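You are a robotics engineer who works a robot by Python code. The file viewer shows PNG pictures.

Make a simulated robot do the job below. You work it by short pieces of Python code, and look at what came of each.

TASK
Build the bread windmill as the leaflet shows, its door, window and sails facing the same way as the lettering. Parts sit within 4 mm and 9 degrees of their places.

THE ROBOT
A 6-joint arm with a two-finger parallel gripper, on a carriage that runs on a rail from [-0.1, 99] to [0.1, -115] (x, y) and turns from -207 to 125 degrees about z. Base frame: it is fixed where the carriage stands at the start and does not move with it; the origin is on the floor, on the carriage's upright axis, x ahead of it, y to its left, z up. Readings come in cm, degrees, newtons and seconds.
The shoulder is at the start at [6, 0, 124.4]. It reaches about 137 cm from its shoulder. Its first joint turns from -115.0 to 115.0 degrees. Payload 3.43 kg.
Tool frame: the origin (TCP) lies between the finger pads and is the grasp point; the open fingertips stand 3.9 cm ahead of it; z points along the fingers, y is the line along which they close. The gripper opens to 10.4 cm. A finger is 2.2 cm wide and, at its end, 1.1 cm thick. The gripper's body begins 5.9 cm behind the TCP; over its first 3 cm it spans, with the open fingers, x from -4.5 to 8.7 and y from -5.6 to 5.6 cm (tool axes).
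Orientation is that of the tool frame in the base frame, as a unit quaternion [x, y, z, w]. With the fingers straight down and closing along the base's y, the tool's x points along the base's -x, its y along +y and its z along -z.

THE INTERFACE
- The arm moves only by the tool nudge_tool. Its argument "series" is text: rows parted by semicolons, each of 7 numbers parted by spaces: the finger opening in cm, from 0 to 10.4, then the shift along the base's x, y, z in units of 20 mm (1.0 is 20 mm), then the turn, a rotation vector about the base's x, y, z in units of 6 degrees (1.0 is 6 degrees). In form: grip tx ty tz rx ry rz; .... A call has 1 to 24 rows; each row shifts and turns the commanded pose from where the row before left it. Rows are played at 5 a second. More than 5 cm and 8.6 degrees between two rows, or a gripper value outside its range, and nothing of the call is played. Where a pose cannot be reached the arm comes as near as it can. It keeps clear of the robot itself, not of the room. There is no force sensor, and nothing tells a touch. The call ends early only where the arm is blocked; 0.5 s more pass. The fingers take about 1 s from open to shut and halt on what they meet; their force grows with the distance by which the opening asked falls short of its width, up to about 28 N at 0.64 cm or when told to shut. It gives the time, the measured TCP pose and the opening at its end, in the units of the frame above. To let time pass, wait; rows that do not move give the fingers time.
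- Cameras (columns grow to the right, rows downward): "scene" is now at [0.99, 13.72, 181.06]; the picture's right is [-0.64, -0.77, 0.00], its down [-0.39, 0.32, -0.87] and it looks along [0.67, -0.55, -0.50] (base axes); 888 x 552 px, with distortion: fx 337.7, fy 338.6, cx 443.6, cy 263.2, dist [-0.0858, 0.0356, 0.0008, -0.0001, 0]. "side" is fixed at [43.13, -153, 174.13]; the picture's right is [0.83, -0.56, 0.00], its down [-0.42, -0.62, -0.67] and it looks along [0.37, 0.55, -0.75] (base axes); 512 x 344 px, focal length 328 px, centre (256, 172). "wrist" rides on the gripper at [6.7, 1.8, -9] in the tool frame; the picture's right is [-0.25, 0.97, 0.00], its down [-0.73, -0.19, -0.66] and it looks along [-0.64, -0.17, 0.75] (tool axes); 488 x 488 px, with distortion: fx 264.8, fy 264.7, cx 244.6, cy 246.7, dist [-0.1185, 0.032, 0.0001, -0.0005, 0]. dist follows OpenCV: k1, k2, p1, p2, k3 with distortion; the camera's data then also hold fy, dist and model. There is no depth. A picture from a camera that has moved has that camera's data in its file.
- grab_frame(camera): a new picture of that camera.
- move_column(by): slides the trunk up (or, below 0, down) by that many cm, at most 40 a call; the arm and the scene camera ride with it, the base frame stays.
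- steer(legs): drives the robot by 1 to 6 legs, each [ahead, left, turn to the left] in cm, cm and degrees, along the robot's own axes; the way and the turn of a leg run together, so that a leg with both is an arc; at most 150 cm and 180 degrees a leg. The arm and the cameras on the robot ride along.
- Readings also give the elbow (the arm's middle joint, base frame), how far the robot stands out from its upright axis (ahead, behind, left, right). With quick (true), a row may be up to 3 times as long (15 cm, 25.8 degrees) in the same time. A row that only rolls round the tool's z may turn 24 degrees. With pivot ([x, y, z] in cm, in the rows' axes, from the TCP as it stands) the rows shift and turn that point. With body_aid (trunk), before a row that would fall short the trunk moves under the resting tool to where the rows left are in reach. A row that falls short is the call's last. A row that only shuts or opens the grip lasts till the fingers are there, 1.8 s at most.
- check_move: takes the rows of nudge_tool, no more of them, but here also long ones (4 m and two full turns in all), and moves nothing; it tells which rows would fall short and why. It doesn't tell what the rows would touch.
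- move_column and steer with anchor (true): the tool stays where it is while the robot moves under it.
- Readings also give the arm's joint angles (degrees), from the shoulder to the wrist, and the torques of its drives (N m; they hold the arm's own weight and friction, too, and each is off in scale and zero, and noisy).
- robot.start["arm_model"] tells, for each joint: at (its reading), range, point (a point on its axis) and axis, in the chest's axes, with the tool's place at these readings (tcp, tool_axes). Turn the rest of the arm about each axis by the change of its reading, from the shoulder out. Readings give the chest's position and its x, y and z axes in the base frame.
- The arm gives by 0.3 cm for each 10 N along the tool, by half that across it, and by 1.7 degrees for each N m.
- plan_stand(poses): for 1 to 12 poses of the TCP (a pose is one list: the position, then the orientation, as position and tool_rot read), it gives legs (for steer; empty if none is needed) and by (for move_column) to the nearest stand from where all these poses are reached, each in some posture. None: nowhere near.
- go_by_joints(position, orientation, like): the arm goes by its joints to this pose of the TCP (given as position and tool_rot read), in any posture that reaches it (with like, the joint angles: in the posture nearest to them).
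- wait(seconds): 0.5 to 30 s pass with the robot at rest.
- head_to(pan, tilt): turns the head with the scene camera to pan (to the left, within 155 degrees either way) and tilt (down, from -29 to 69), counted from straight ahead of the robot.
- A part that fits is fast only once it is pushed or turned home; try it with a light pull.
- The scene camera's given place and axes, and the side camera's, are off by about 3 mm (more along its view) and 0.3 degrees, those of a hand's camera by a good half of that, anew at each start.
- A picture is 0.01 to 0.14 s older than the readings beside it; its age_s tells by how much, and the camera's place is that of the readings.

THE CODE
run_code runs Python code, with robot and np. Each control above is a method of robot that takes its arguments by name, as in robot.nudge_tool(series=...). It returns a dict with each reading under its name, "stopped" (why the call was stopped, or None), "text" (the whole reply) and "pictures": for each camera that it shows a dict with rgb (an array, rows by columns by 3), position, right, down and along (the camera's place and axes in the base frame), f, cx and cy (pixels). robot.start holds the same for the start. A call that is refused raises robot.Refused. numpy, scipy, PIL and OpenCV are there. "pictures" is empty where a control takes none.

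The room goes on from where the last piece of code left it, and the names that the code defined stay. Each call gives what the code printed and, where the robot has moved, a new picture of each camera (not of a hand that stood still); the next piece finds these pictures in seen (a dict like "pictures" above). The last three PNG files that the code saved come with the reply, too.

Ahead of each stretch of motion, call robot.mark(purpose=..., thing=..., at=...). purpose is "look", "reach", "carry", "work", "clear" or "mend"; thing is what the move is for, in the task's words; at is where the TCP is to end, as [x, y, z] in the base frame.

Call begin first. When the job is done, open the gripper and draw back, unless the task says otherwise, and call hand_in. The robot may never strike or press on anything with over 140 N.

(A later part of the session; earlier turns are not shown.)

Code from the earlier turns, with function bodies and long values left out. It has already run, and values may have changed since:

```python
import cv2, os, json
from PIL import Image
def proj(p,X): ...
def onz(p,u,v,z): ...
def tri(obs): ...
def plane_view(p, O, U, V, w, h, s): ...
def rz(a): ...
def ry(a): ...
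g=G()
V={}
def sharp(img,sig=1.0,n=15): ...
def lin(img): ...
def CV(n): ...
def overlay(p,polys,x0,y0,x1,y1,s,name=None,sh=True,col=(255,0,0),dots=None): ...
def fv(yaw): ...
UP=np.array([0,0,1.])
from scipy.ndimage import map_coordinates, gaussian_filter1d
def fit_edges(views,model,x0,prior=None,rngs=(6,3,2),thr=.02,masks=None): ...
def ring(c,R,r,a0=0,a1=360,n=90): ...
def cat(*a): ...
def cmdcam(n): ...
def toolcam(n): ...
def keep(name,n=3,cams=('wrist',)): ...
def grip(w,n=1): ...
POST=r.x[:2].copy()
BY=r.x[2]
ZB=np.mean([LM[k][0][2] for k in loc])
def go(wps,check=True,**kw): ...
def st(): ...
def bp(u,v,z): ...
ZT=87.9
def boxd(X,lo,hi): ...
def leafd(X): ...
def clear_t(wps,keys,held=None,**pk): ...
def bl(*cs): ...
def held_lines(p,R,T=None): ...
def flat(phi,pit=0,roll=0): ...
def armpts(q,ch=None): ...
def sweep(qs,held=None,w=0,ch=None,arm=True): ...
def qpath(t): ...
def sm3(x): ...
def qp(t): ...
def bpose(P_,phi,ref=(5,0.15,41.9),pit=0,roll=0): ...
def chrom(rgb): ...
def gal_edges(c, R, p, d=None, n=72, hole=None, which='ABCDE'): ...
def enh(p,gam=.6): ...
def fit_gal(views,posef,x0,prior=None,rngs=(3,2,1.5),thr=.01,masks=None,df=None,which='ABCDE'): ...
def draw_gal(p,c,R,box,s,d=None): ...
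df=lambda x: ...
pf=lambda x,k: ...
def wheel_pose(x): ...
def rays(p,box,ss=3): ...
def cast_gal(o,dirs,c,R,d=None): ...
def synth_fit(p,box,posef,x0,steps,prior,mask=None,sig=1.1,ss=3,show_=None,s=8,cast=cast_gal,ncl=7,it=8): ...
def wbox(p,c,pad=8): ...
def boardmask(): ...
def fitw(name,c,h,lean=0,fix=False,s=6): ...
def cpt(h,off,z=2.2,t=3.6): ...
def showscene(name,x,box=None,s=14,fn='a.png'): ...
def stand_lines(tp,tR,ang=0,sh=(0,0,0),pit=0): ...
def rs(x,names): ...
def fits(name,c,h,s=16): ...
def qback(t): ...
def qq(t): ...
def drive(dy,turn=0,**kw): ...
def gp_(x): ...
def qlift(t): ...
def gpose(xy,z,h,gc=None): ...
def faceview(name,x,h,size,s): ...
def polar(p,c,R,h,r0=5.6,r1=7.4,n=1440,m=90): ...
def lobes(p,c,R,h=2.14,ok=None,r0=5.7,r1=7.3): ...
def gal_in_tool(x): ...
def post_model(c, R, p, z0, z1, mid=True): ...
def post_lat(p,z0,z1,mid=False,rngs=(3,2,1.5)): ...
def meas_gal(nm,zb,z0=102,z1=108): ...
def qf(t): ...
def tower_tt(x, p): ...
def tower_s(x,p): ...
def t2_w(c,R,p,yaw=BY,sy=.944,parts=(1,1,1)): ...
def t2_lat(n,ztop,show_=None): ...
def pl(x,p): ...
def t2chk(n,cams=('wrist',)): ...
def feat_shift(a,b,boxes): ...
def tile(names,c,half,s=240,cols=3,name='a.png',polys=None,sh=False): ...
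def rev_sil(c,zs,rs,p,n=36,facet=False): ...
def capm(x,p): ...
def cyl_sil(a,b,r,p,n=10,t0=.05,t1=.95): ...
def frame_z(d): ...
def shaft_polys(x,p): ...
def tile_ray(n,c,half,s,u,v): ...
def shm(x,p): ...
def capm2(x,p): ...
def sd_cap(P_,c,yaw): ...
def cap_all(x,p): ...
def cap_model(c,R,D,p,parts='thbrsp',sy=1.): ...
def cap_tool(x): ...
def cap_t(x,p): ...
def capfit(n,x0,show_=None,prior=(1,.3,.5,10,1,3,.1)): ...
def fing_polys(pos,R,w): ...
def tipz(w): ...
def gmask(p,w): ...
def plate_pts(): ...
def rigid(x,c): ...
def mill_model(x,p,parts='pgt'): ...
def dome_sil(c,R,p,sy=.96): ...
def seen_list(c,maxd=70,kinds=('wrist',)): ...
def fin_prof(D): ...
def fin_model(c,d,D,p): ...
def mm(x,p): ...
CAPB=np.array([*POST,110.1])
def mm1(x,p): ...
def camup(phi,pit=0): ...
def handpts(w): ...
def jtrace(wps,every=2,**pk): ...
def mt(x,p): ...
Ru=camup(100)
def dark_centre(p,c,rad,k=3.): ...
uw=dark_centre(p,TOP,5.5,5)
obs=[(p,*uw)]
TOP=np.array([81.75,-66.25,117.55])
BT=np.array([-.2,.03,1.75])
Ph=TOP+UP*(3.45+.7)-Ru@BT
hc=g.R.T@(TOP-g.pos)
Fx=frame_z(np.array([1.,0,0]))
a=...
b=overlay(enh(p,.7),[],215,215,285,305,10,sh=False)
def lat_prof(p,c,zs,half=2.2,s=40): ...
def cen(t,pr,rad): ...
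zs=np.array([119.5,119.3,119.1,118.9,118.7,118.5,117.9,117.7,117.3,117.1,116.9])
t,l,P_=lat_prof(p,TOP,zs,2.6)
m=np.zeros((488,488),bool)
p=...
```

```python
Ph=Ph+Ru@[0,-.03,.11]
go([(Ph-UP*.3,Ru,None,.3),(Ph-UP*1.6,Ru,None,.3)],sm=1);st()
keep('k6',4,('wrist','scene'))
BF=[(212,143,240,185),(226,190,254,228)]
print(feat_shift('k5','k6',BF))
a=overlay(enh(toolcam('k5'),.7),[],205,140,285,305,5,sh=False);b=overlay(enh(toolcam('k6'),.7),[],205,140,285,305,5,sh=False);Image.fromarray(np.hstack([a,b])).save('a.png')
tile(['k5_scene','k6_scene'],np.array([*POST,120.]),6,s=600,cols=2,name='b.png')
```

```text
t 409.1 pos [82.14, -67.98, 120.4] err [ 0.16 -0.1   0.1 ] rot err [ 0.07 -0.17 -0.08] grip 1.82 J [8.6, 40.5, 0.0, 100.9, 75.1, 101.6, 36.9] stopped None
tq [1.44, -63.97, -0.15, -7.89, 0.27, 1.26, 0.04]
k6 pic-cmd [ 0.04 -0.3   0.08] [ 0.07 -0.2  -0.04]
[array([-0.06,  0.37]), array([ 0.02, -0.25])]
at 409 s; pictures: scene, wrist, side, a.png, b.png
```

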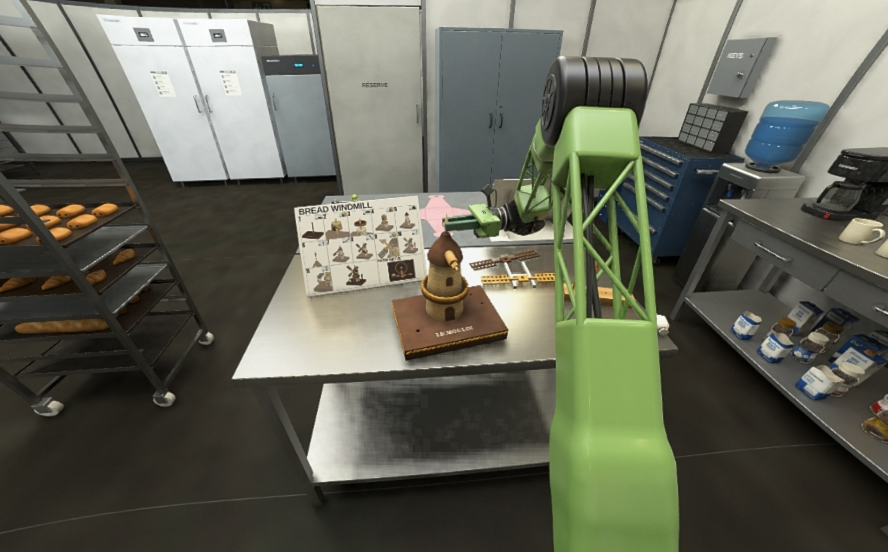

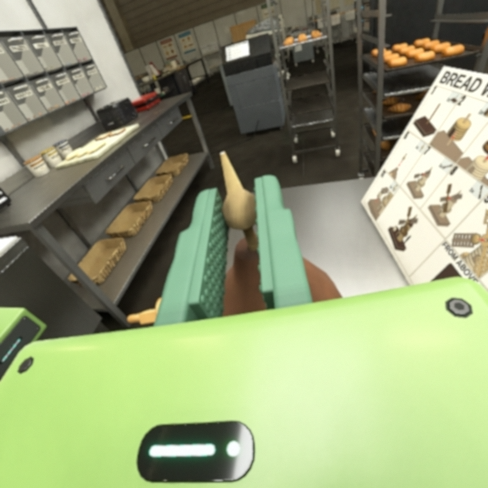

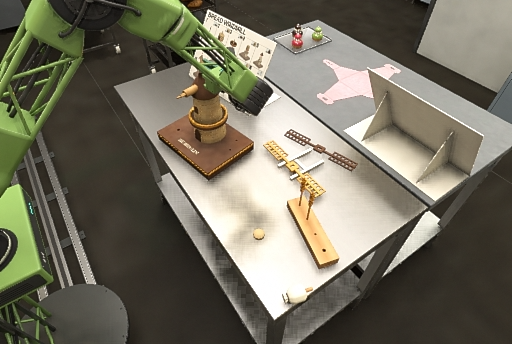

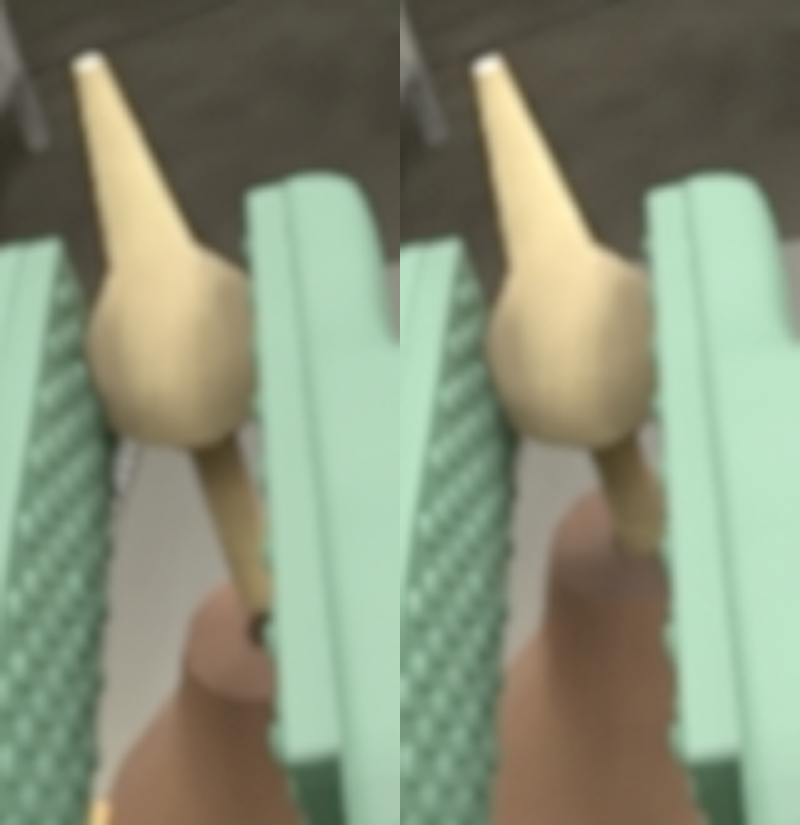

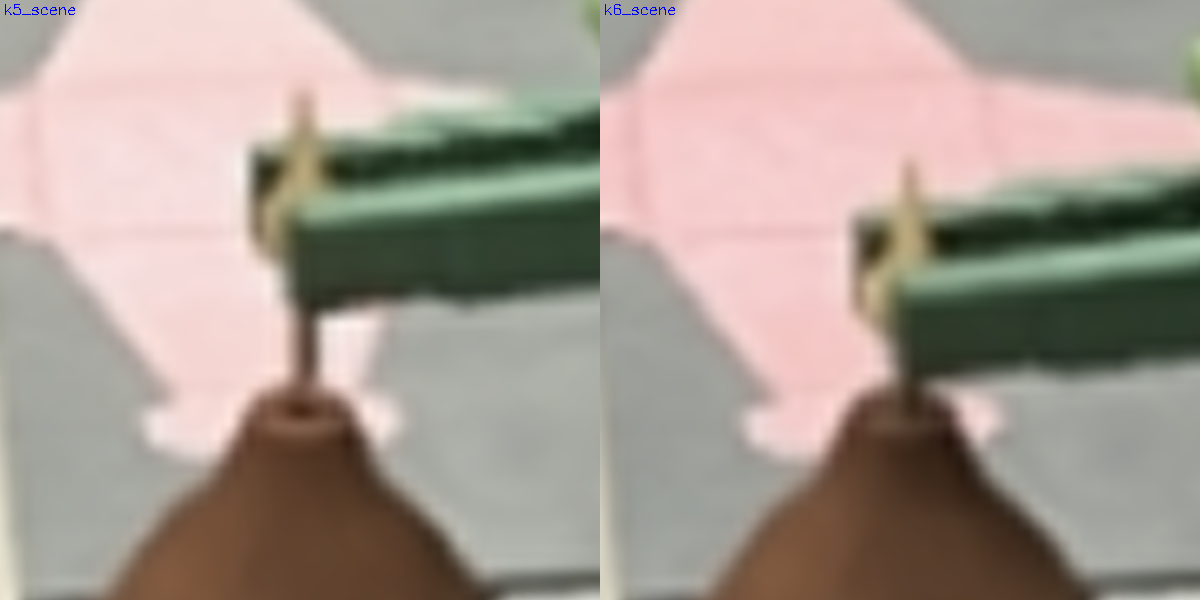

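```python
go([(Ph-UP*3.2+Ru@[0,0,.08],Ru,None,.4)],sm=1);st()
keep('k7',3,('wrist','scene'));print(feat_shift('k5','k7',BF))
robot.mark(purpose='clear',thing='finial',at=(g.pos-fv(100)*5+UP*3).round(2).tolist())
grip(4.0,1);st();keep('k8',4,('wrist','scene'));print(feat_shift('k7','k8',BF))
a=overlay(enh(toolcam('k7'),.7),[],195,140,295,305,5,sh=False);b=overlay(enh(toolcam('k8'),.7),[],195,140,295,305,5,sh=False);Image.fromarray(np.hstack([a,b])).save('a.png')
```

```text
t 410.7 pos [81.96, -67.81, 118.73] err [-0.   -0.01  0.03] rot err [ 0.3  -0.15 -0.08] grip 1.82 J [8.5, 41.5, 0.0, 101.4, 75.1, 101.3, 35.5] stopped None
tq [1.69, -61.0, -0.41, -7.44, -0.16, 0.54, 0.2]
k7 pic-cmd [-0.   -0.02  0.15] [ 0.15 -0.1  -0.13]
[array([-2.49, -6.49]), array([-0.17, -5.11])]
t 411.2 pos [82.04, -67.73, 118.7] err [0.08 0.07 0.  ] rot err [ 0.07 -0.17 -0.08] grip 3.96 J [8.5, 41.5, 0.0, 101.5, 75.0, 101.1, 35.5] stopped None
tq [1.76, -64.5, 0.07, -7.81, 0.42, 1.31, 0.03]
k8 pic-cmd [ 0.06 -0.07 -0.08] [-0.   -0.11 -0.17]
[array([-7.29, -7.62]), array([-1.9 , -0.16])]
at 411 s; pictures: scene, wrist, side, a.png
```

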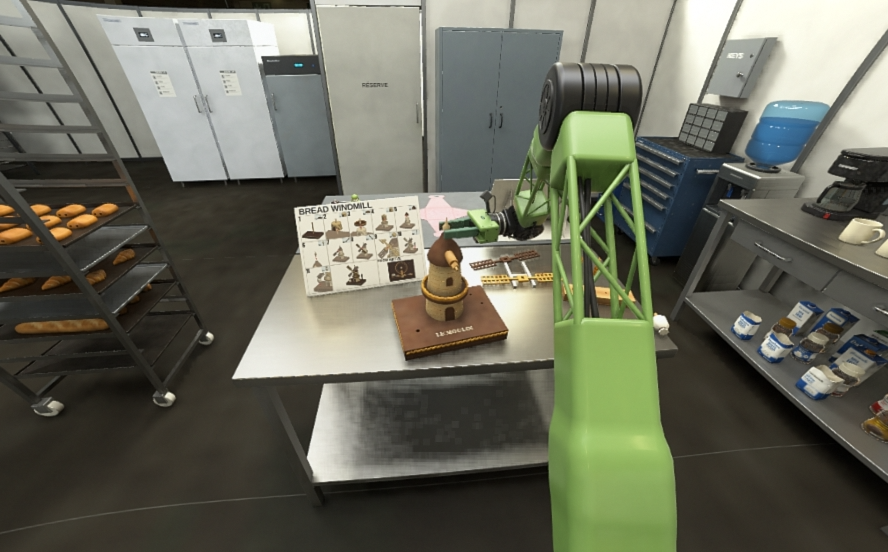

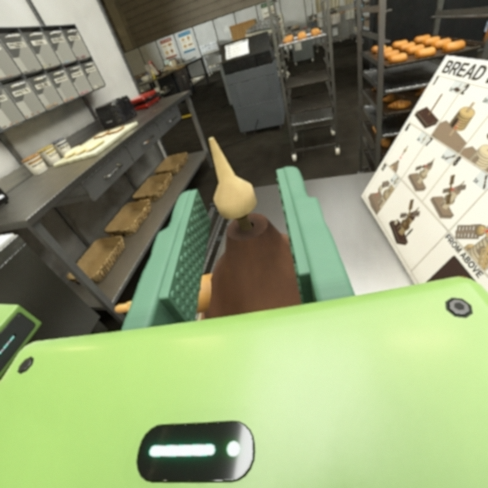

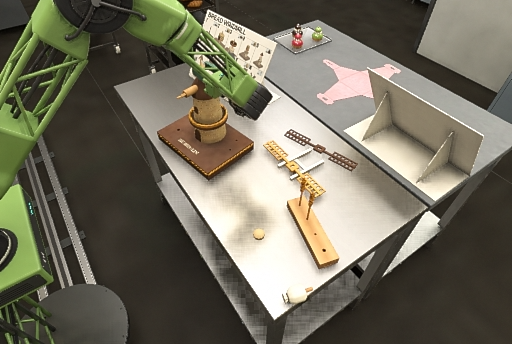

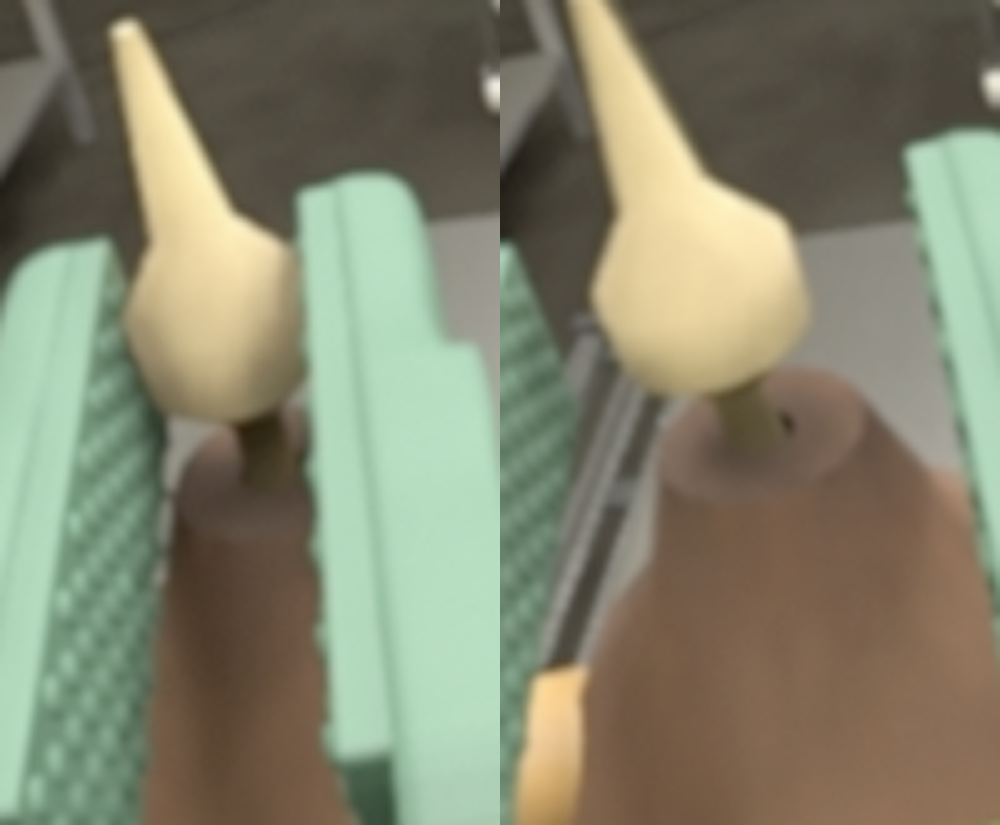

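```python
p=toolcam('k8')
def mt2(x,p): return fin_model(np.array([x[0],x[1],x[2]]),rz(x[3])@ry(x[4])@[1.,0,0],dict(lp=1.5,rp=.3,rb=.97,ls=3.17),p)
def mt3(x,p):
    d=rz(x[3])@ry(x[4])@[1.,0,0];P_,T_=mt2(x,p);k=np.r_[16:38,40];c=x[:3]
    h=c-d*x[5];return cat((P_[k],T_[k]),ring(h,Fx,1.09,n=36))
x,sd,n_,md=fit_edges([enh(p,.7)],mt3,[.3,-.2,1.85,-4,0,1.5],prior=[.3,.5,.1,10,10,.5],rngs=(4,3,2,1.5),thr=.01);print(x.round(2),sd.round(2),n_,md)
overlay(enh(p,.7),[a[None] for a in mt3(x,p)[0]],195,125,295,260,6,'a.png',sh=False)
tile(['k4_scene','k8_scene'],np.array([*POST,118.]),6,s=600,cols=2,name='b.png')
im=sharp(V['leaf1']['rgb'],1.0,10)
im=cv2.resize(V['leaf1']['rgb'][20:185,80:410][::-1,::-1],None,fx=4.5,fy=4.5,interpolation=cv2.INTER_LANCZOS4);Image.fromarray(im).save('c.png')
```

```text
[  0.71  -0.1    1.81  -7.25 -19.4    1.57] [0.03 0.01 0.07 0.92 3.96 0.03] 47 0.31212876130361716
at 411 s; pictures: a.png, b.png, c.png
```

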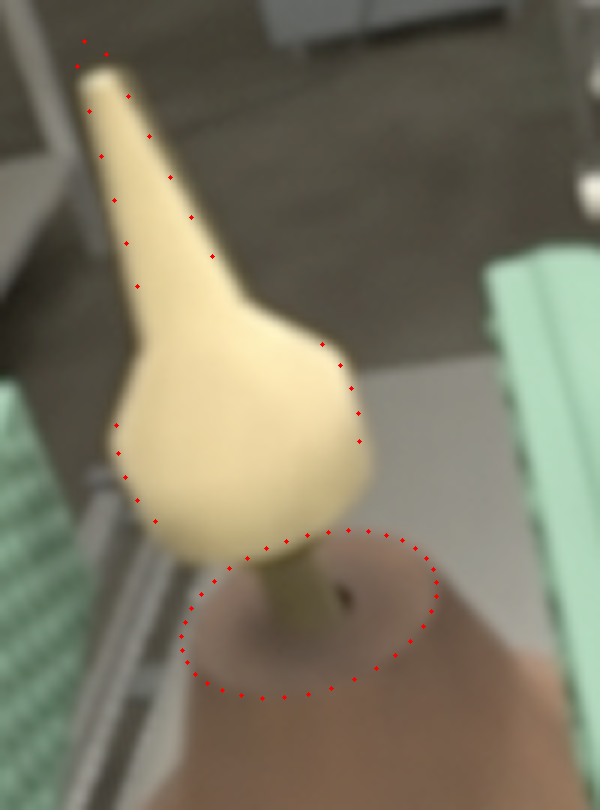

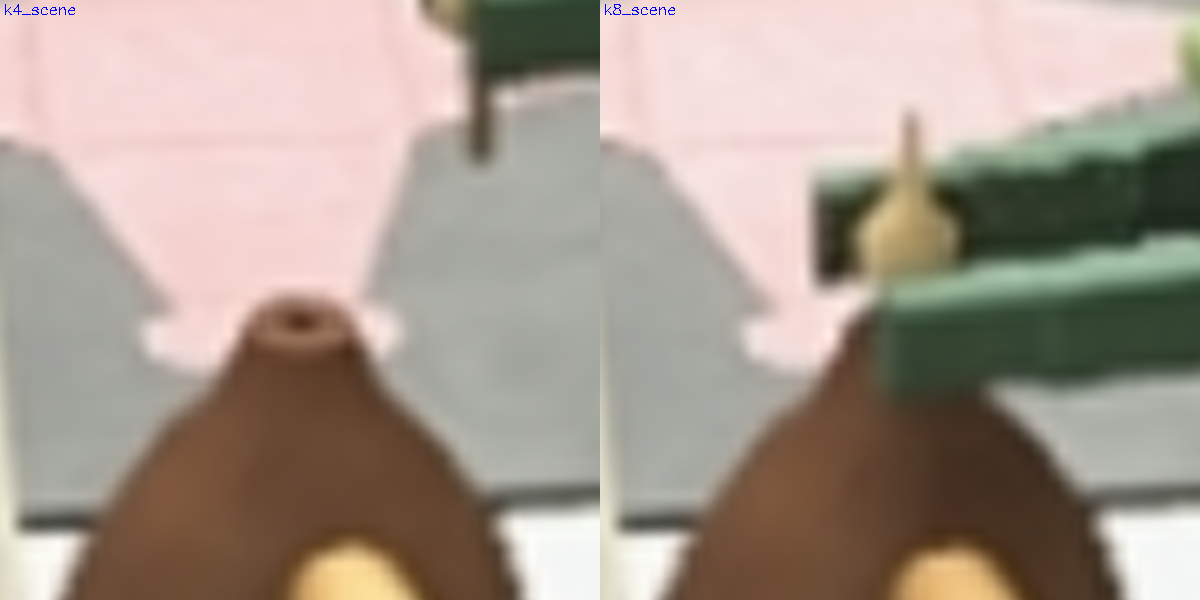

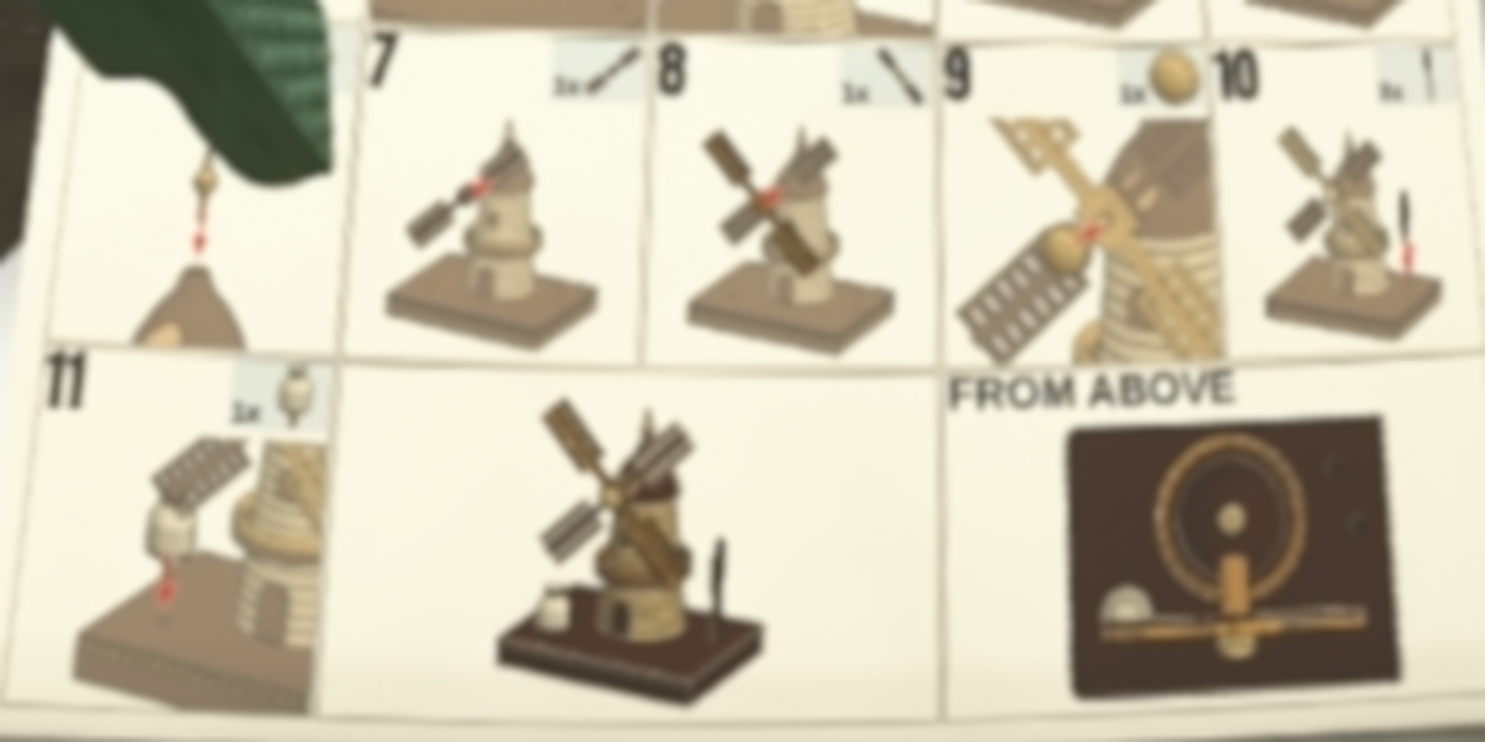

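```python
keep('k8',10,('wrist','scene','side'))
def prof_sil(c,d,prof,p,n=3):
    """silhouette points of a lathe profile [(s,r)..] along d"""
    F=frame_z(d);o=F.T@(np.array(p['position'])-c);D=np.hypot(o[0],o[1]);ph=np.arctan2(o[1],o[0]);P_=[];T_=[];I=[]
    for j,((s0,r0),(s1,r1)) in enumerate(zip(prof[:-1],prof[1:])):
        k=(r1-r0)/(s1-s0);q=(r0+k*(o[2]-s0))/D;m=max(2,int(np.hypot(s1-s0,r1-r0)*n+.5))
        for sg in(-1,1):
            a=ph+sg*np.arccos(np.clip(q,-1,1));e=np.array([np.cos(a),np.sin(a),0])
            for t in np.linspace(0,1,m+2)[1:-1]:
                P_.append(c+F@(e*(r0+(r1-r0)*t)+[0,0,s0+(s1-s0)*t]) if abs(q)<1 else np.array(p['position'])+np.array(p['along'])*10+np.array(p['right'])*14);tt=F@(e*k+[0,0,1]);T_.append(tt/np.linalg.norm(tt));I.append(j)
    return np.array(P_),np.array(T_),np.array(I)
def fprof(y): return [(-3.4,y[0]),(-.95,y[0]),(-.45,y[1]),(y[5],y[1]),(y[2],y[3]),(3.17,y[4])]
def gam(p,k=2.2):   # edges as seen in the gamma-coded picture
    q=dict(p);q['rgb']=(255*(p['rgb']/255.)**(1/k)).astype(np.float32);return q
def fin2(c,d,y,p,segs=(0,2,3,4),tip=True):
    P_,T_,I=prof_sil(c,d,fprof(y),p,4);k=np.isin(I,segs);o=np.array(p['position'])-c;F=frame_z(d);a=np.degrees(np.arctan2(o@F[:,1],o@F[:,0]))
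    L=[(P_[k],T_[k]),ring(c-d*.45,F,y[1],a-50,a+50,8)]
    if tip: L.append(ring(c+d*3.17,F,y[4],a+160,a+200,3))
    return cat(*L)
y0=np.array([.3,.95,1.1,.38,.12,.45])
p=toolcam('k2');f=lambda x,p:fin2(np.array([x[0],x[1],1.75]),rz(x[2])@[1.,0,0],x[3:],p)
x,sd,n_,md=fit_edges([p],f,[-.23,.04,-.7,*y0],prior=[.3,.3,3,.02,.03,.2,.1,.03,.1],rngs=(3,2,1.5),thr=.008);print(x.round(2),sd.round(2),n_,md);yF=x[3:]
a=overlay(p,[a[None] for a in f(x,p)[0]],195,125,295,270,6,sh=False)
ims=[a]
for n,x0 in(('k5',[-.23,.03,1.75,0,0]),('k7',[.15,0,1.8,0,0]),('k8',[.25,-.2,1.8,-5,0])):
    p=toolcam(n);f=lambda x,p:fin2(x[:3],rz(x[3])@ry(x[4])@[1.,0,0],yF,p,(2,3,4));m=gmask(None,V[n]['w'])
    x,sd,n_,md=fit_edges([p],f,x0,prior=[.5,.5,.03,10,1.],rngs=(4,3,2,1.5),thr=.008,masks=[m]);print(n,x.round(2),sd.round(2),n_,round(md,2))
    xr,sd,n_,md=fit_edges([enh(p,.7)],lambda x,p:ring(x,Fx,1.09,n=48),[{'k5':-4.2,'k7':-1.3,'k8':-1.25}[n],0,1.85],prior=[1,1,.05],rngs=(3,2,1.5),masks=[m],thr=.008);print('  ring',xr.round(2),sd.round(2),n_)
    if n!='k5': ims.append(overlay(enh(p,.7),[a[None] for a in np.vstack([f(x,p)[0],ring(xr,Fx,1.09,n=24)[0],ring(xr,Fx,.35,n=10)[0]])],195,125,295,270,6,sh=False))
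Image.fromarray(np.hstack(ims)).save('a.png')
```

```text
k8 pic-cmd [ 0.06 -0.07 -0.08] [-0.   -0.11 -0.17]
code23:39: RuntimeWarning: invalid value encountered in sqrt
  sd=np.sqrt(np.diag(np.linalg.pinv(r.jac.T@r.jac)))
[-0.24  0.06 -0.7   0.32  0.95  1.1   0.35  0.09  0.45] [ 0.  0.  0. nan  0.  0.  0.  0.  0.] 48 0.08876720698884902
k5 [-0.12  0.02  1.75 -0.99 -6.21] [0.02 0.02 0.03 0.69 2.56] 26 0.16
  ring [-4.16  0.02  1.85] [0.05 0.02 0.05] 17
k7 [ 0.05 -0.03  2.04 -0.11  0.35] [0.03 0.02 0.05 0.53 1.  ] 30 0.26
  ring [-1.35 -0.04  1.85] [0.04 0.09 0.05] 5
k8 [ 0.62 -0.11  1.79 -2.8  -0.06] [0.02 0.01 0.03 0.29 0.94] 38 0.19
  ring [-1.01  0.07  1.65] [0.04 0.01 0.05] 36
at 411 s; pictures: a.png
```

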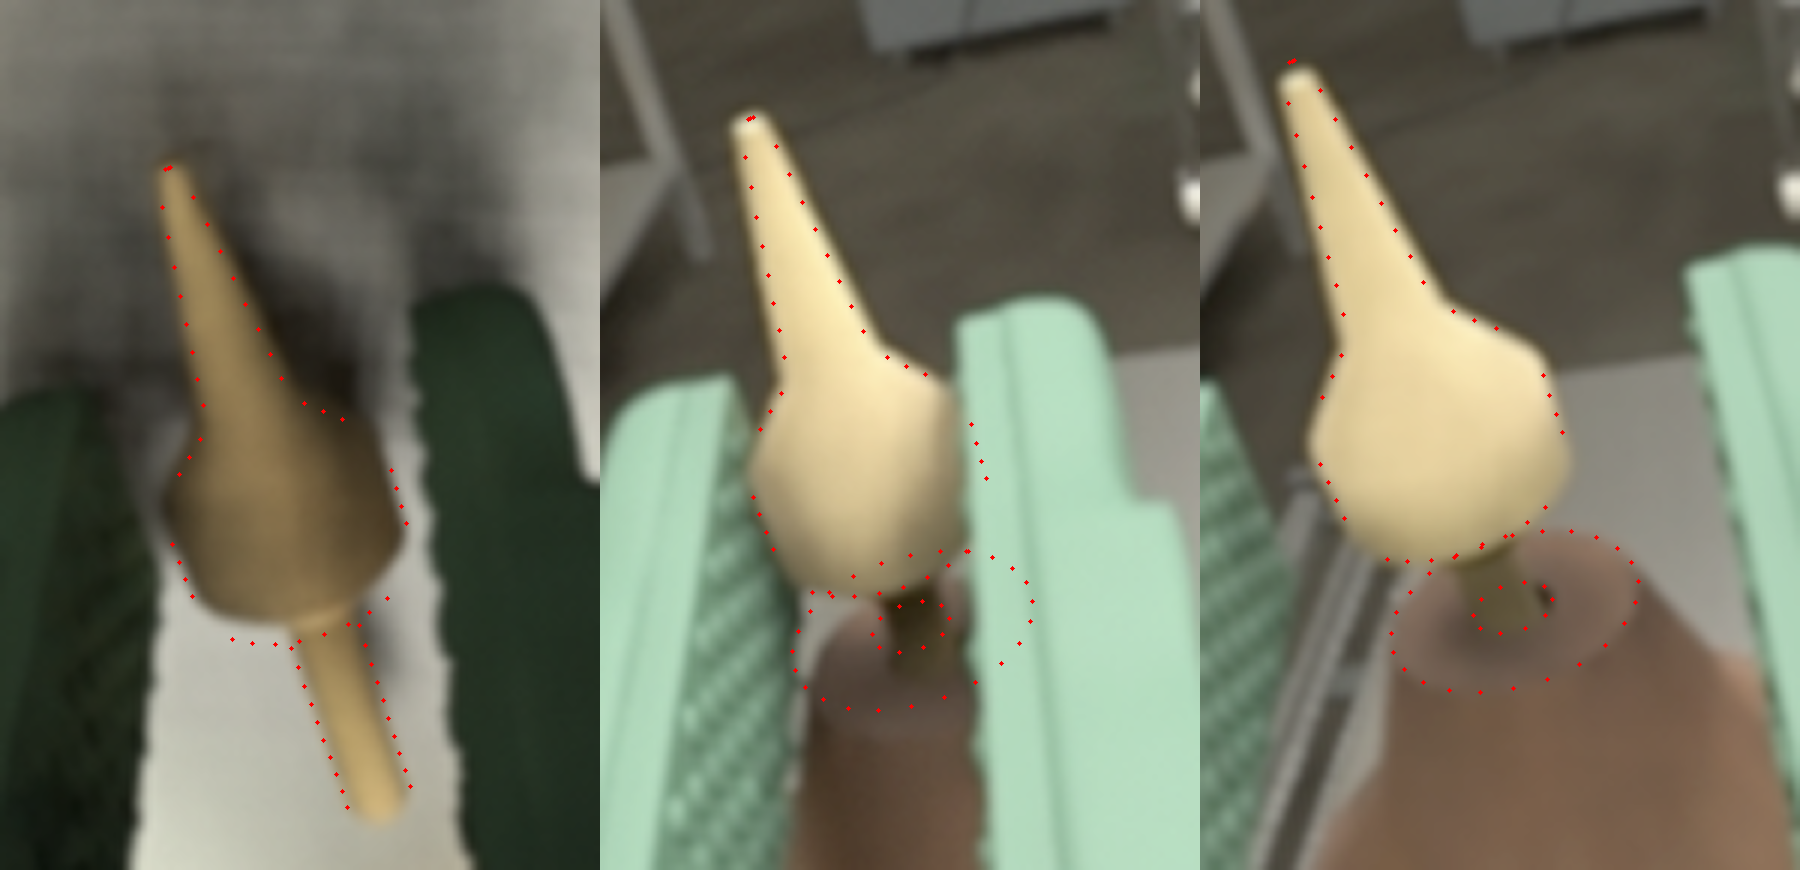

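```python
LA=np.array([95.1,-20.9,ZT]);LB=np.array([101.66,-62.35,ZT]);eu=(LB-LA)/np.linalg.norm(LB-LA);nb=np.array([-eu[1],eu[0],0]);ev=np.cos(np.radians(30))*UP+np.sin(np.radians(30))*nb
cF=LA+eu*19+ev*7
L=seen_list(cF,60);print(L)
ims=[]
for _,n,_,_ in L[:12]:
    im=plane_view(CV(n),LA+eu*7+ev*20,eu,-ev,22,20,18).copy();cv2.putText(im,n,(3,14),0,.5,(0,0,255),1);ims.append(im)
while len(ims)%4: ims.append(ims[0]*0)
Image.fromarray(np.vstack([np.hstack(ims[i:i+4]) for i in range(0,len(ims),4)])).save('a.png')
```

```text
[(36, 'leaf1', 47, 6), (41, 'h8', 15, 105), (47, 'h46', 48, 7), (50, 'i7', 41, 45), (51, 'j13', 34, 40), (51, 'j14', 34, 41), (52, 'h43', 8, 57), (52, 'j12', 34, 40), (52, 'k7', 38, 67), (52, 'k8', 38, 67), (53, 'i6', 44, 45), (53, 'j11', 37, 40), (53, 'k6', 39, 67), (54, 'h41', 20, 57), (54, 'h42', 17, 57), (54, 'h44', 5, 56), (54, 'k5', 40, 67), (55, 'h40', 22, 52), (55, 'i5', 47, 45), (55, 'w1', 41, 4), (56, 'h45', 39, 45), (57, 'k4', 40, 73)]
at 411 s; pictures: a.png
```

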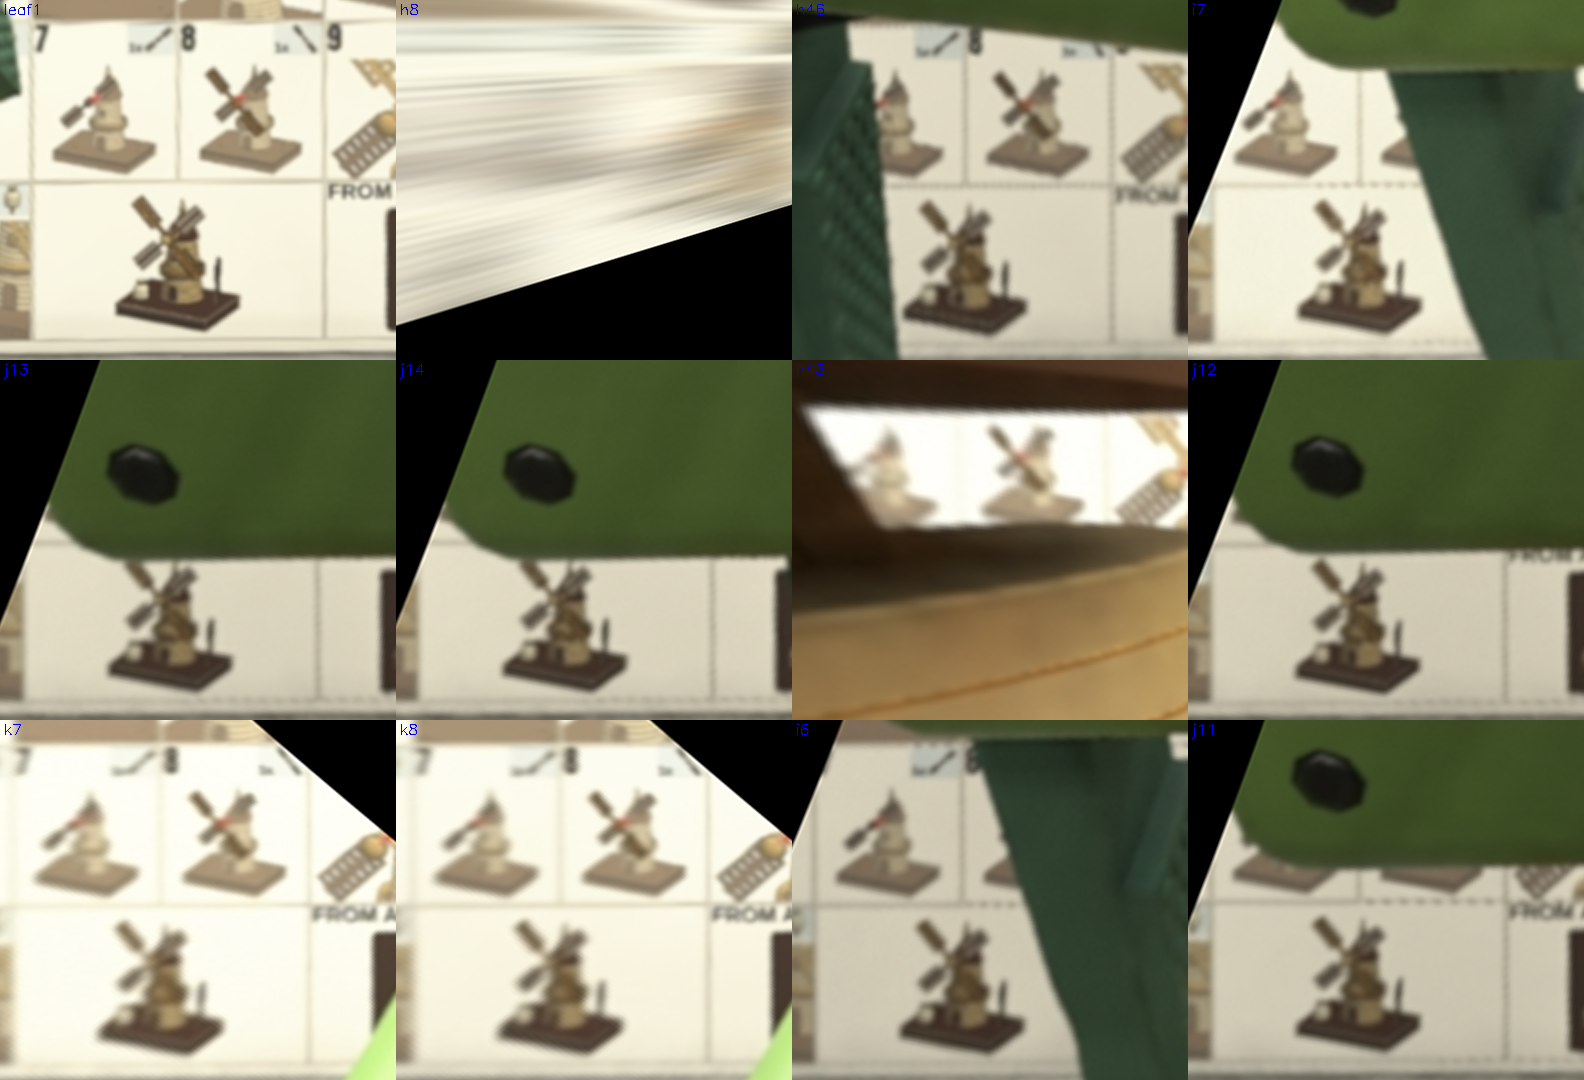

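```python
p=CV('leaf1');ps=dict(p);ps['rgb']=sharp(p['rgb'],1.0,15)
a=plane_view(ps,LA+eu*12.5+ev*10,eu,-ev,9,9,100);b=plane_view(ps,LA+eu*8.5+ev*18,eu,-ev,9,9,100)
Image.fromarray(np.hstack([a,b])).save('a.png')
c=plane_view(ps,LA+eu*0+ev*19,eu,-ev,9,9,100);Image.fromarray(c).save('b.png')
```

```text
at 411 s; pictures: a.png, b.png
```

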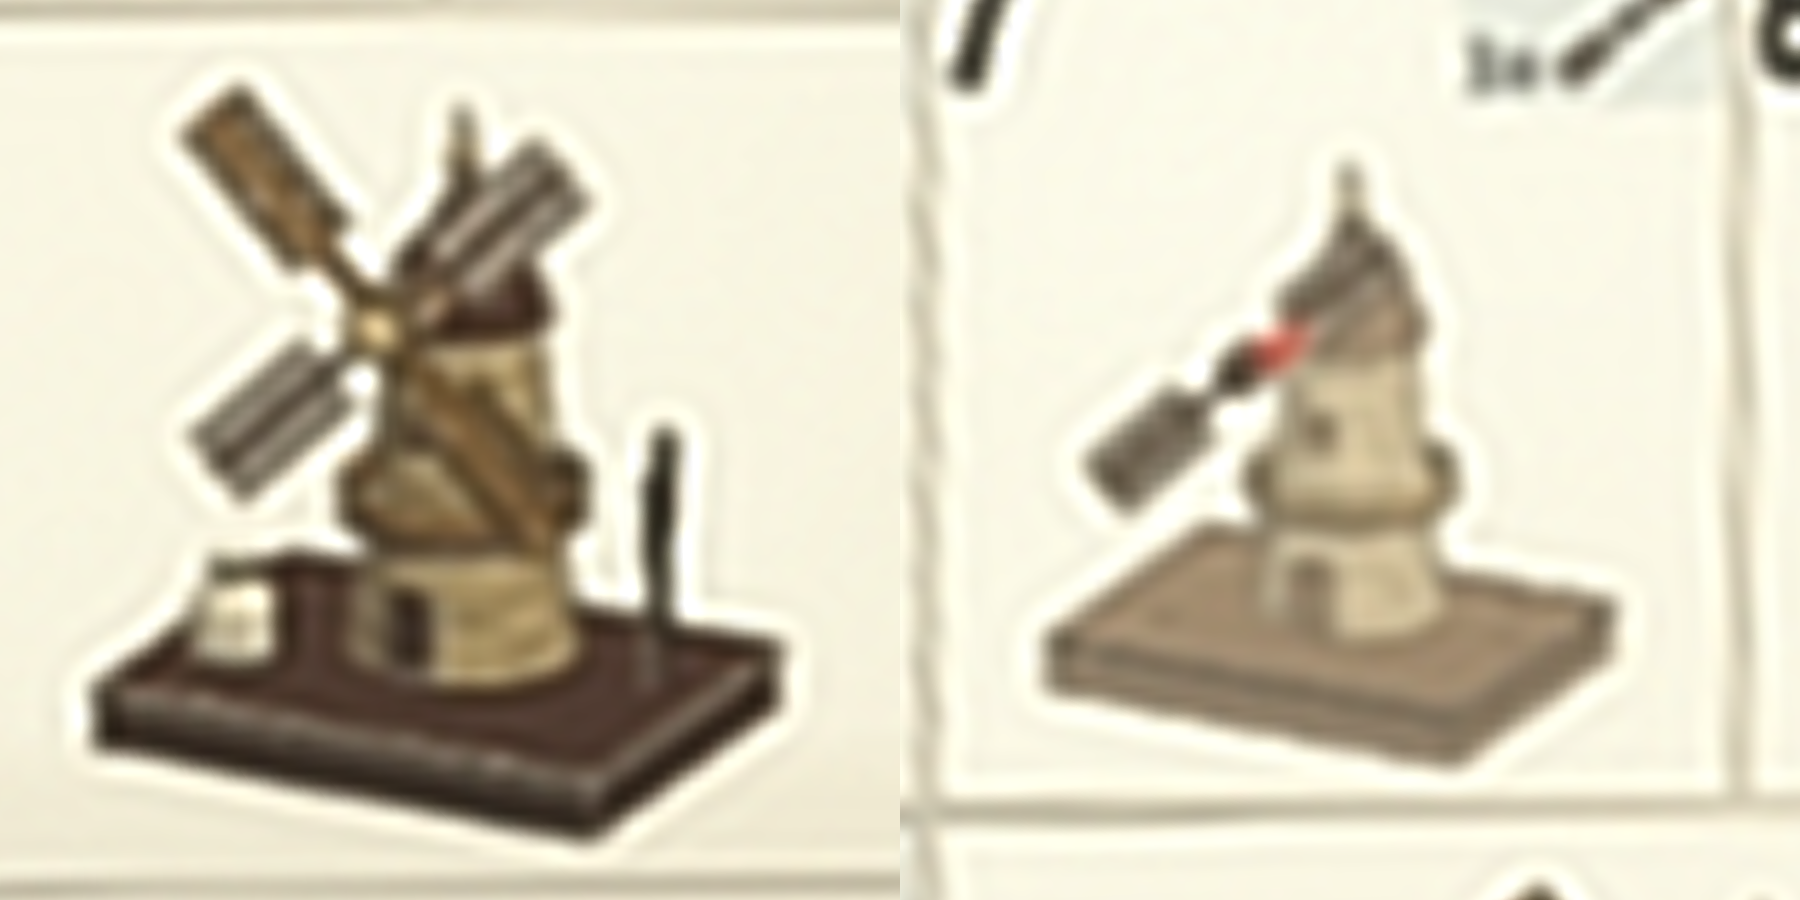

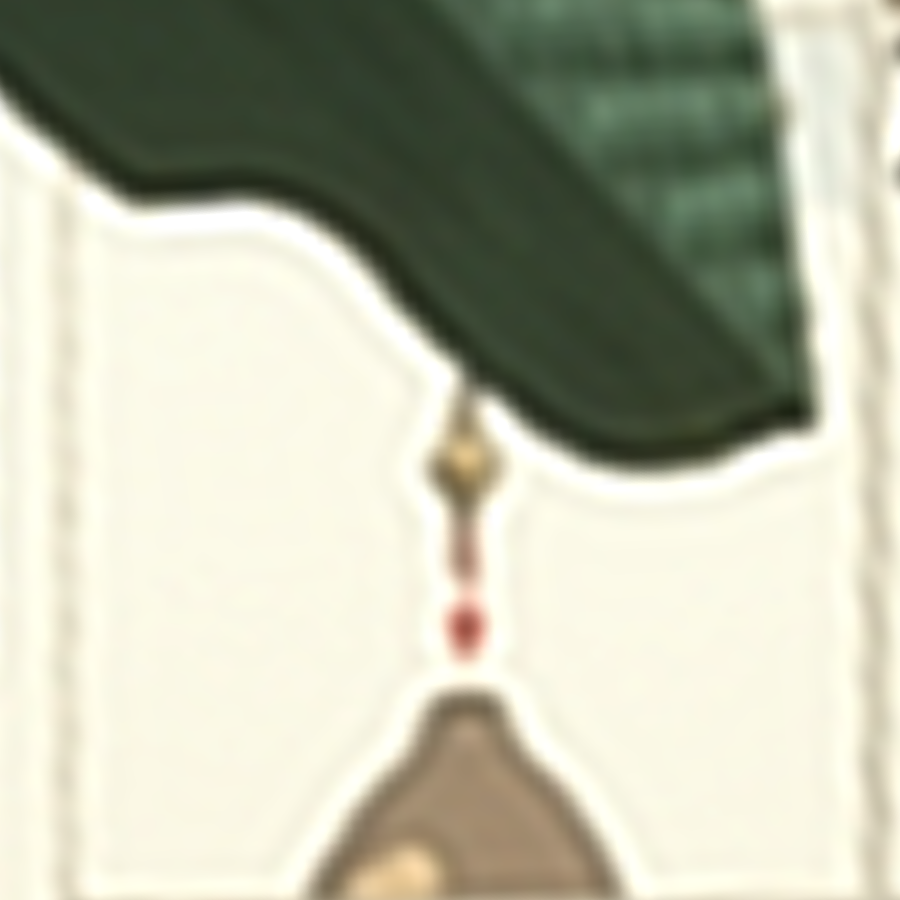

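```python
def wshift(a,b,c,hw,hh):
    """shift (left, up in cm) of the patch round world point c between pictures a and b, less nothing"""
    out=[]
    pa,pb=CV(a),CV(b);d=(c-np.array(pa['position']))*[1,1,0];d/=np.linalg.norm(d);l=np.array([-d[1],d[0],0]);s=10
    A=plane_view(pa,c+l*hw+UP*hh,-l,-UP,2*hw,2*hh,s);B=plane_view(pb,c+l*(hw+1.5)+UP*(hh+1.5),-l,-UP,2*hw+3,2*hh+3,s)
    f=lambda I:np.log(cv2.cvtColor(I,cv2.COLOR_RGB2GRAY).astype(np.float32)+10)
    w=np.array([[1,0,15],[0,1,15]],np.float32);_,w=cv2.findTransformECC(f(A),f(B),w,cv2.MOTION_TRANSLATION,(3,100,1e-6),None,5)
    return -(w[:,2]-15)/s
feats={'letters':(bp(-11.5,0,ZB),5,1.5),'door':(bp(-5.8,0,94),2.2,2.0),'gal':(bp(-6.9,0,100.3),3,1.5),'window':(bp(-4.6,0,105.5),1.8,2.2),'shaft':(bp(-9,0,113),2.2,2.2)}
for a,b,ks in[('h46_scene','i10_scene',['letters','door','gal']),('i10_scene','i6_scene',[]),('j11_scene','j14_scene',['letters','door','gal','window']),('k4_scene','k5_scene',list(feats)),('k4_scene','k6_scene',list(feats)),('k4_scene','k7_scene',list(feats)),('k4_scene','k8_scene',list(feats))]:
    if not ks: continue
    r={}
    for k in ks:
        try: r[k]=wshift(a,b,*feats[k]).round(2).tolist()
        except Exception as e: r[k]=None
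    print(a,b,r)
for a,b in[('h46_side','i10_side'),('i10_side','j1_side'),('j1_side','k1_side'),('h46_side','k1_side'),('k1_side','k8_side')]:
    r={}
    for k,f in {'door':feats['door'],'gal':(bp(-2.8,-6.3,100.3),3,1.5),'window':feats['window']}.items():
        try: r[k]=wshift(a,b,*f).round(2).tolist()
        except Exception as e: r[k]=None
    print(a,b,r)
tile(['k4_scene','k7_scene','k8_scene'],np.array([*POST,106.]),16,s=640,cols=3,name='a.png')
```

```text
h46_scene i10_scene {'letters': [0.03999999910593033, 0.029999999329447746], 'door': [-0.03999999910593033, -0.009999999776482582], 'gal': [0.029999999329447746, -0.2800000011920929]}
j11_scene j14_scene {'letters': [0.029999999329447746, -0.0], 'door': [0.0, -0.029999999329447746], 'gal': [-0.009999999776482582, -0.009999999776482582], 'window': [0.0, 0.03999999910593033]}
k4_scene k5_scene {'letters': [0.009999999776482582, -0.0], 'door': [0.0, -0.029999999329447746], 'gal': [0.03999999910593033, -0.019999999552965164], 'window': [0.019999999552965164, 0.03999999910593033], 'shaft': [0.009999999776482582, -0.0]}
k4_scene k6_scene {'letters': [0.0, 0.0], 'door': [-0.009999999776482582, 0.029999999329447746], 'gal': [-0.03999999910593033, 0.019999999552965164], 'window': [0.009999999776482582, 0.05000000074505806], 'shaft': [-0.009999999776482582, -0.029999999329447746]}
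k4_scene k7_scene {'letters': [0.0, 0.009999999776482582], 'door': [0.0, 0.0], 'gal': [-0.029999999329447746, 0.029999999329447746], 'window': [-0.009999999776482582, -0.12999999523162842], 'shaft': [0.009999999776482582, -0.36000001430511475]}
k4_scene k8_scene {'letters': [-0.0, -0.0], 'door': [-0.029999999329447746, 0.009999999776482582], 'gal': [-0.029999999329447746, 0.05999999865889549], 'window': [-0.019999999552965164, 0.019999999552965164], 'shaft': [-0.019999999552965164, -0.03999999910593033]}
h46_side i10_side {'door': [0.009999999776482582, 0.019999999552965164], 'gal': [0.10000000149011612, -0.14000000059604645], 'window': [0.7799999713897705, -0.6800000071525574]}
i10_side j1_side {'door': [-0.009999999776482582, -0.03999999910593033], 'gal': [-0.029999999329447746, -0.029999999329447746], 'window': [-0.019999999552965164, -0.07999999821186066]}
j1_side k1_side {'door': [-0.03999999910593033, 0.07999999821186066], 'gal': [-0.009999999776482582, -0.009999999776482582], 'window': [-0.019999999552965164, -0.05999999865889549]}
h46_side k1_side {'door': [-0.03999999910593033, 0.019999999552965164], 'gal': [0.1599999964237213, -0.23000000417232513], 'window': [0.550000011920929, -0.7200000286102295]}
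k1_side k8_side {'door': [0.03999999910593033, -0.05999999865889549], 'gal': [0.019999999552965164, 0.05999999865889549], 'window': [0.019999999552965164, 0.03999999910593033]}
at 411 s; pictures: a.png
```

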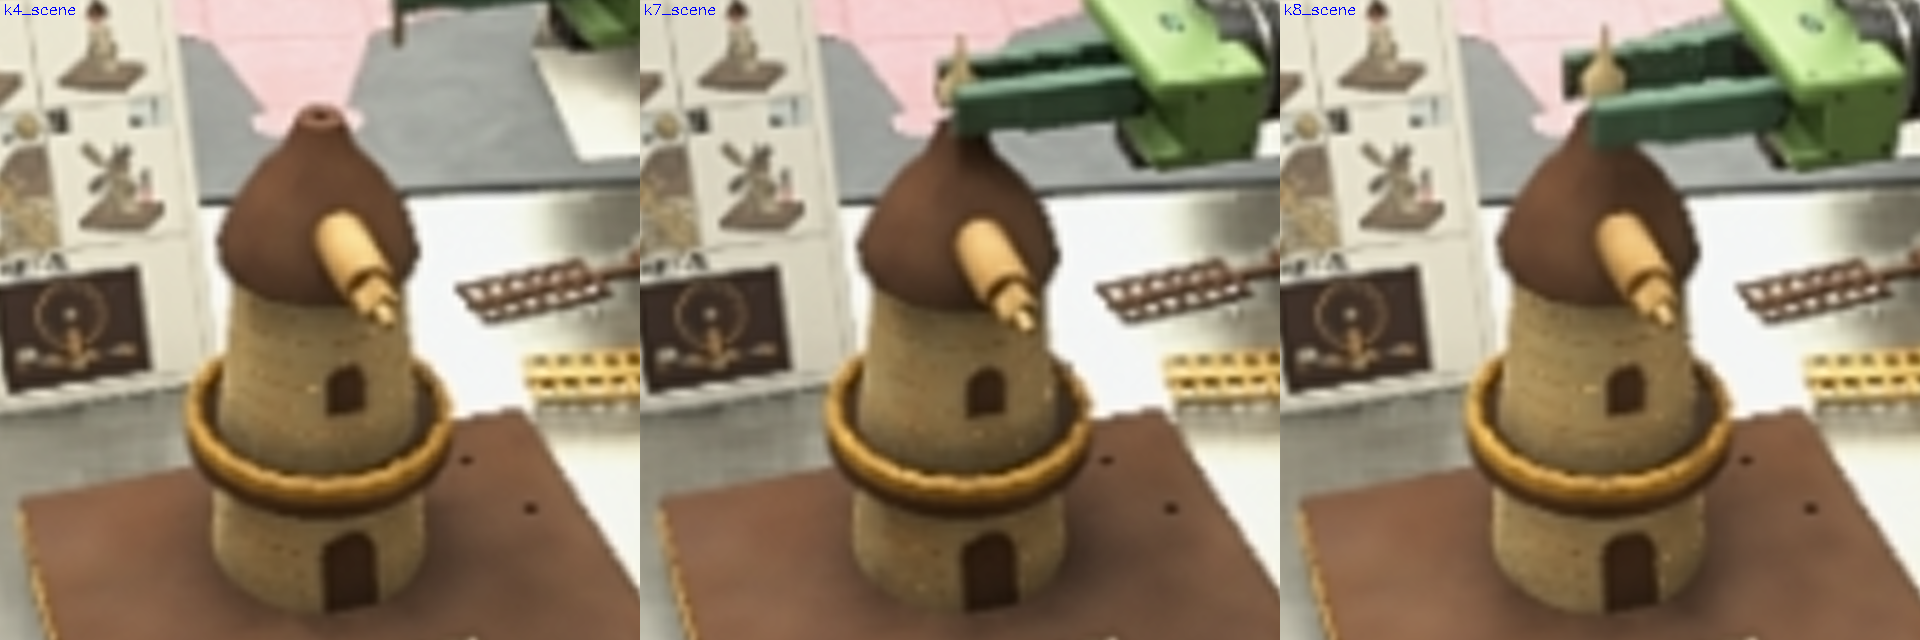

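```python
def vprof(n,c,hw,z0,z1,s=20):
    p=CV(n);d=(c-np.array(p['position']))*[1,1,0];d/=np.linalg.norm(d);l=np.array([-d[1],d[0],0])
    return plane_view(p,np.array([c[0],c[1],z1])+l*hw,-l,-UP,2*hw,z1-z0,s)
import matplotlib;matplotlib.use('Agg');import matplotlib.pyplot as plt
fig,ax=plt.subplots(1,2,figsize=(14,7))
for j,(ns,az) in enumerate([(['h46_scene','i5_scene','i7_scene','i8_scene','i9_scene','i10_scene','j11_scene','j14_scene','k4_scene','k7_scene'],None),(['h46_side','i5_side','i9_side','i10_side','j1_side','j14_side','k1_side'],None)]):
    for n in ns:
        if n not in V: continue
        p=CV(n);d=(np.array([*POST,0])-np.array(p['position']))*[1,1,0];d/=np.linalg.norm(d)
        I=lin(vprof(n,np.array([*POST,0])-d*6.7,1.2,96.5,102.5)).mean(1);z=102.5-(np.arange(len(I))+.5)/20
        ax[j].plot(I[:,0]/I[z<98,0].mean(),z,label=n)
    ax[j].legend();ax[j].grid()
plt.savefig('a.png')
```

```text
Traceback (most recent call last):
  File "code229", line 4, in <module>
    import matplotlib;matplotlib.use('Agg');import matplotlib.pyplot as plt
    ^^^^^^^^^^^^^^^^^
ModuleNotFoundError: No module named 'matplotlib'
at 411 s; pictures: none, as the robot has not moved
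```

```python
rows=[]
for ns in [['h46_scene','i5_scene','i7_scene','i8_scene','i9_scene','i10_scene','j11_scene','j14_scene','k4_scene','k7_scene'],['h46_side','i5_side','i9_side','i10_side','j1_side','j11_side','j14_side','k1_side','k4_side','k8_side']]:
    T=[]
    for n in ns:
        if n not in V: T.append(np.zeros((440,160,3),np.uint8));continue
        p=CV(n);d=(np.array([*POST,0])-np.array(p['position']))*[1,1,0];d/=np.linalg.norm(d)
        im=vprof(n,np.array([*POST,0])-d*6.7,2,92,103,40).copy();I=lin(im[:,30:130]).mean(1);z=103-(np.arange(len(I))+.5)/40
        y=gaussian_filter1d(I[:,0]-I[:,2],3);k=(z>99.8)&(z<101.8);gd=np.gradient(gaussian_filter1d(I[:,0],4))
        k2=(z>99.2)&(z<100.8);k3=(z>98.2)&(z<99.8)
        print(n,'rim peak %.2f'%z[k][np.argmax(y[k])],'rim lower edge %.2f'%z[k2][np.argmin(gd[k2])],'disc lower edge %.2f'%z[k3][np.argmax(gd[k3])])
        cv2.putText(im,n,(3,14),0,.5,(0,0,255),1);T.append(im)
    rows.append(np.hstack(T))
Image.fromarray(np.vstack(rows)).save('a.png')
```

```text
h46_scene rim peak 101.14 rim lower edge 100.79 disc lower edge 98.61
i5_scene rim peak 101.14 rim lower edge 100.79 disc lower edge 98.66
i9_scene rim peak 101.14 rim lower edge 100.79 disc lower edge 98.76
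i10_scene rim peak 100.96 rim lower edge 100.71 disc lower edge 98.64
j11_scene rim peak 100.89 rim lower edge 100.66 disc lower edge 98.59
j14_scene rim peak 100.89 rim lower edge 100.64 disc lower edge 98.56
k4_scene rim peak 100.89 rim lower edge 100.61 disc lower edge 98.54
k7_scene rim peak 100.99 rim lower edge 100.66 disc lower edge 98.56
h46_side rim peak 101.04 rim lower edge 100.74 disc lower edge 98.71
i5_side rim peak 101.01 rim lower edge 100.74 disc lower edge 98.71
i9_side rim peak 101.09 rim lower edge 100.79 disc lower edge 98.76
i10_side rim peak 100.86 rim lower edge 100.64 disc lower edge 98.64
j1_side rim peak 100.86 rim lower edge 100.64 disc lower edge 98.59
j11_side rim peak 100.86 rim lower edge 100.64 disc lower edge 98.59
j14_side rim peak 100.79 rim lower edge 100.59 disc lower edge 98.56
k1_side rim peak 100.84 rim lower edge 100.59 disc lower edge 98.56
k4_side rim peak 100.84 rim lower edge 100.59 disc lower edge 98.56
k8_side rim peak 100.86 rim lower edge 100.64 disc lower edge 98.61
at 411 s; pictures: a.png
```

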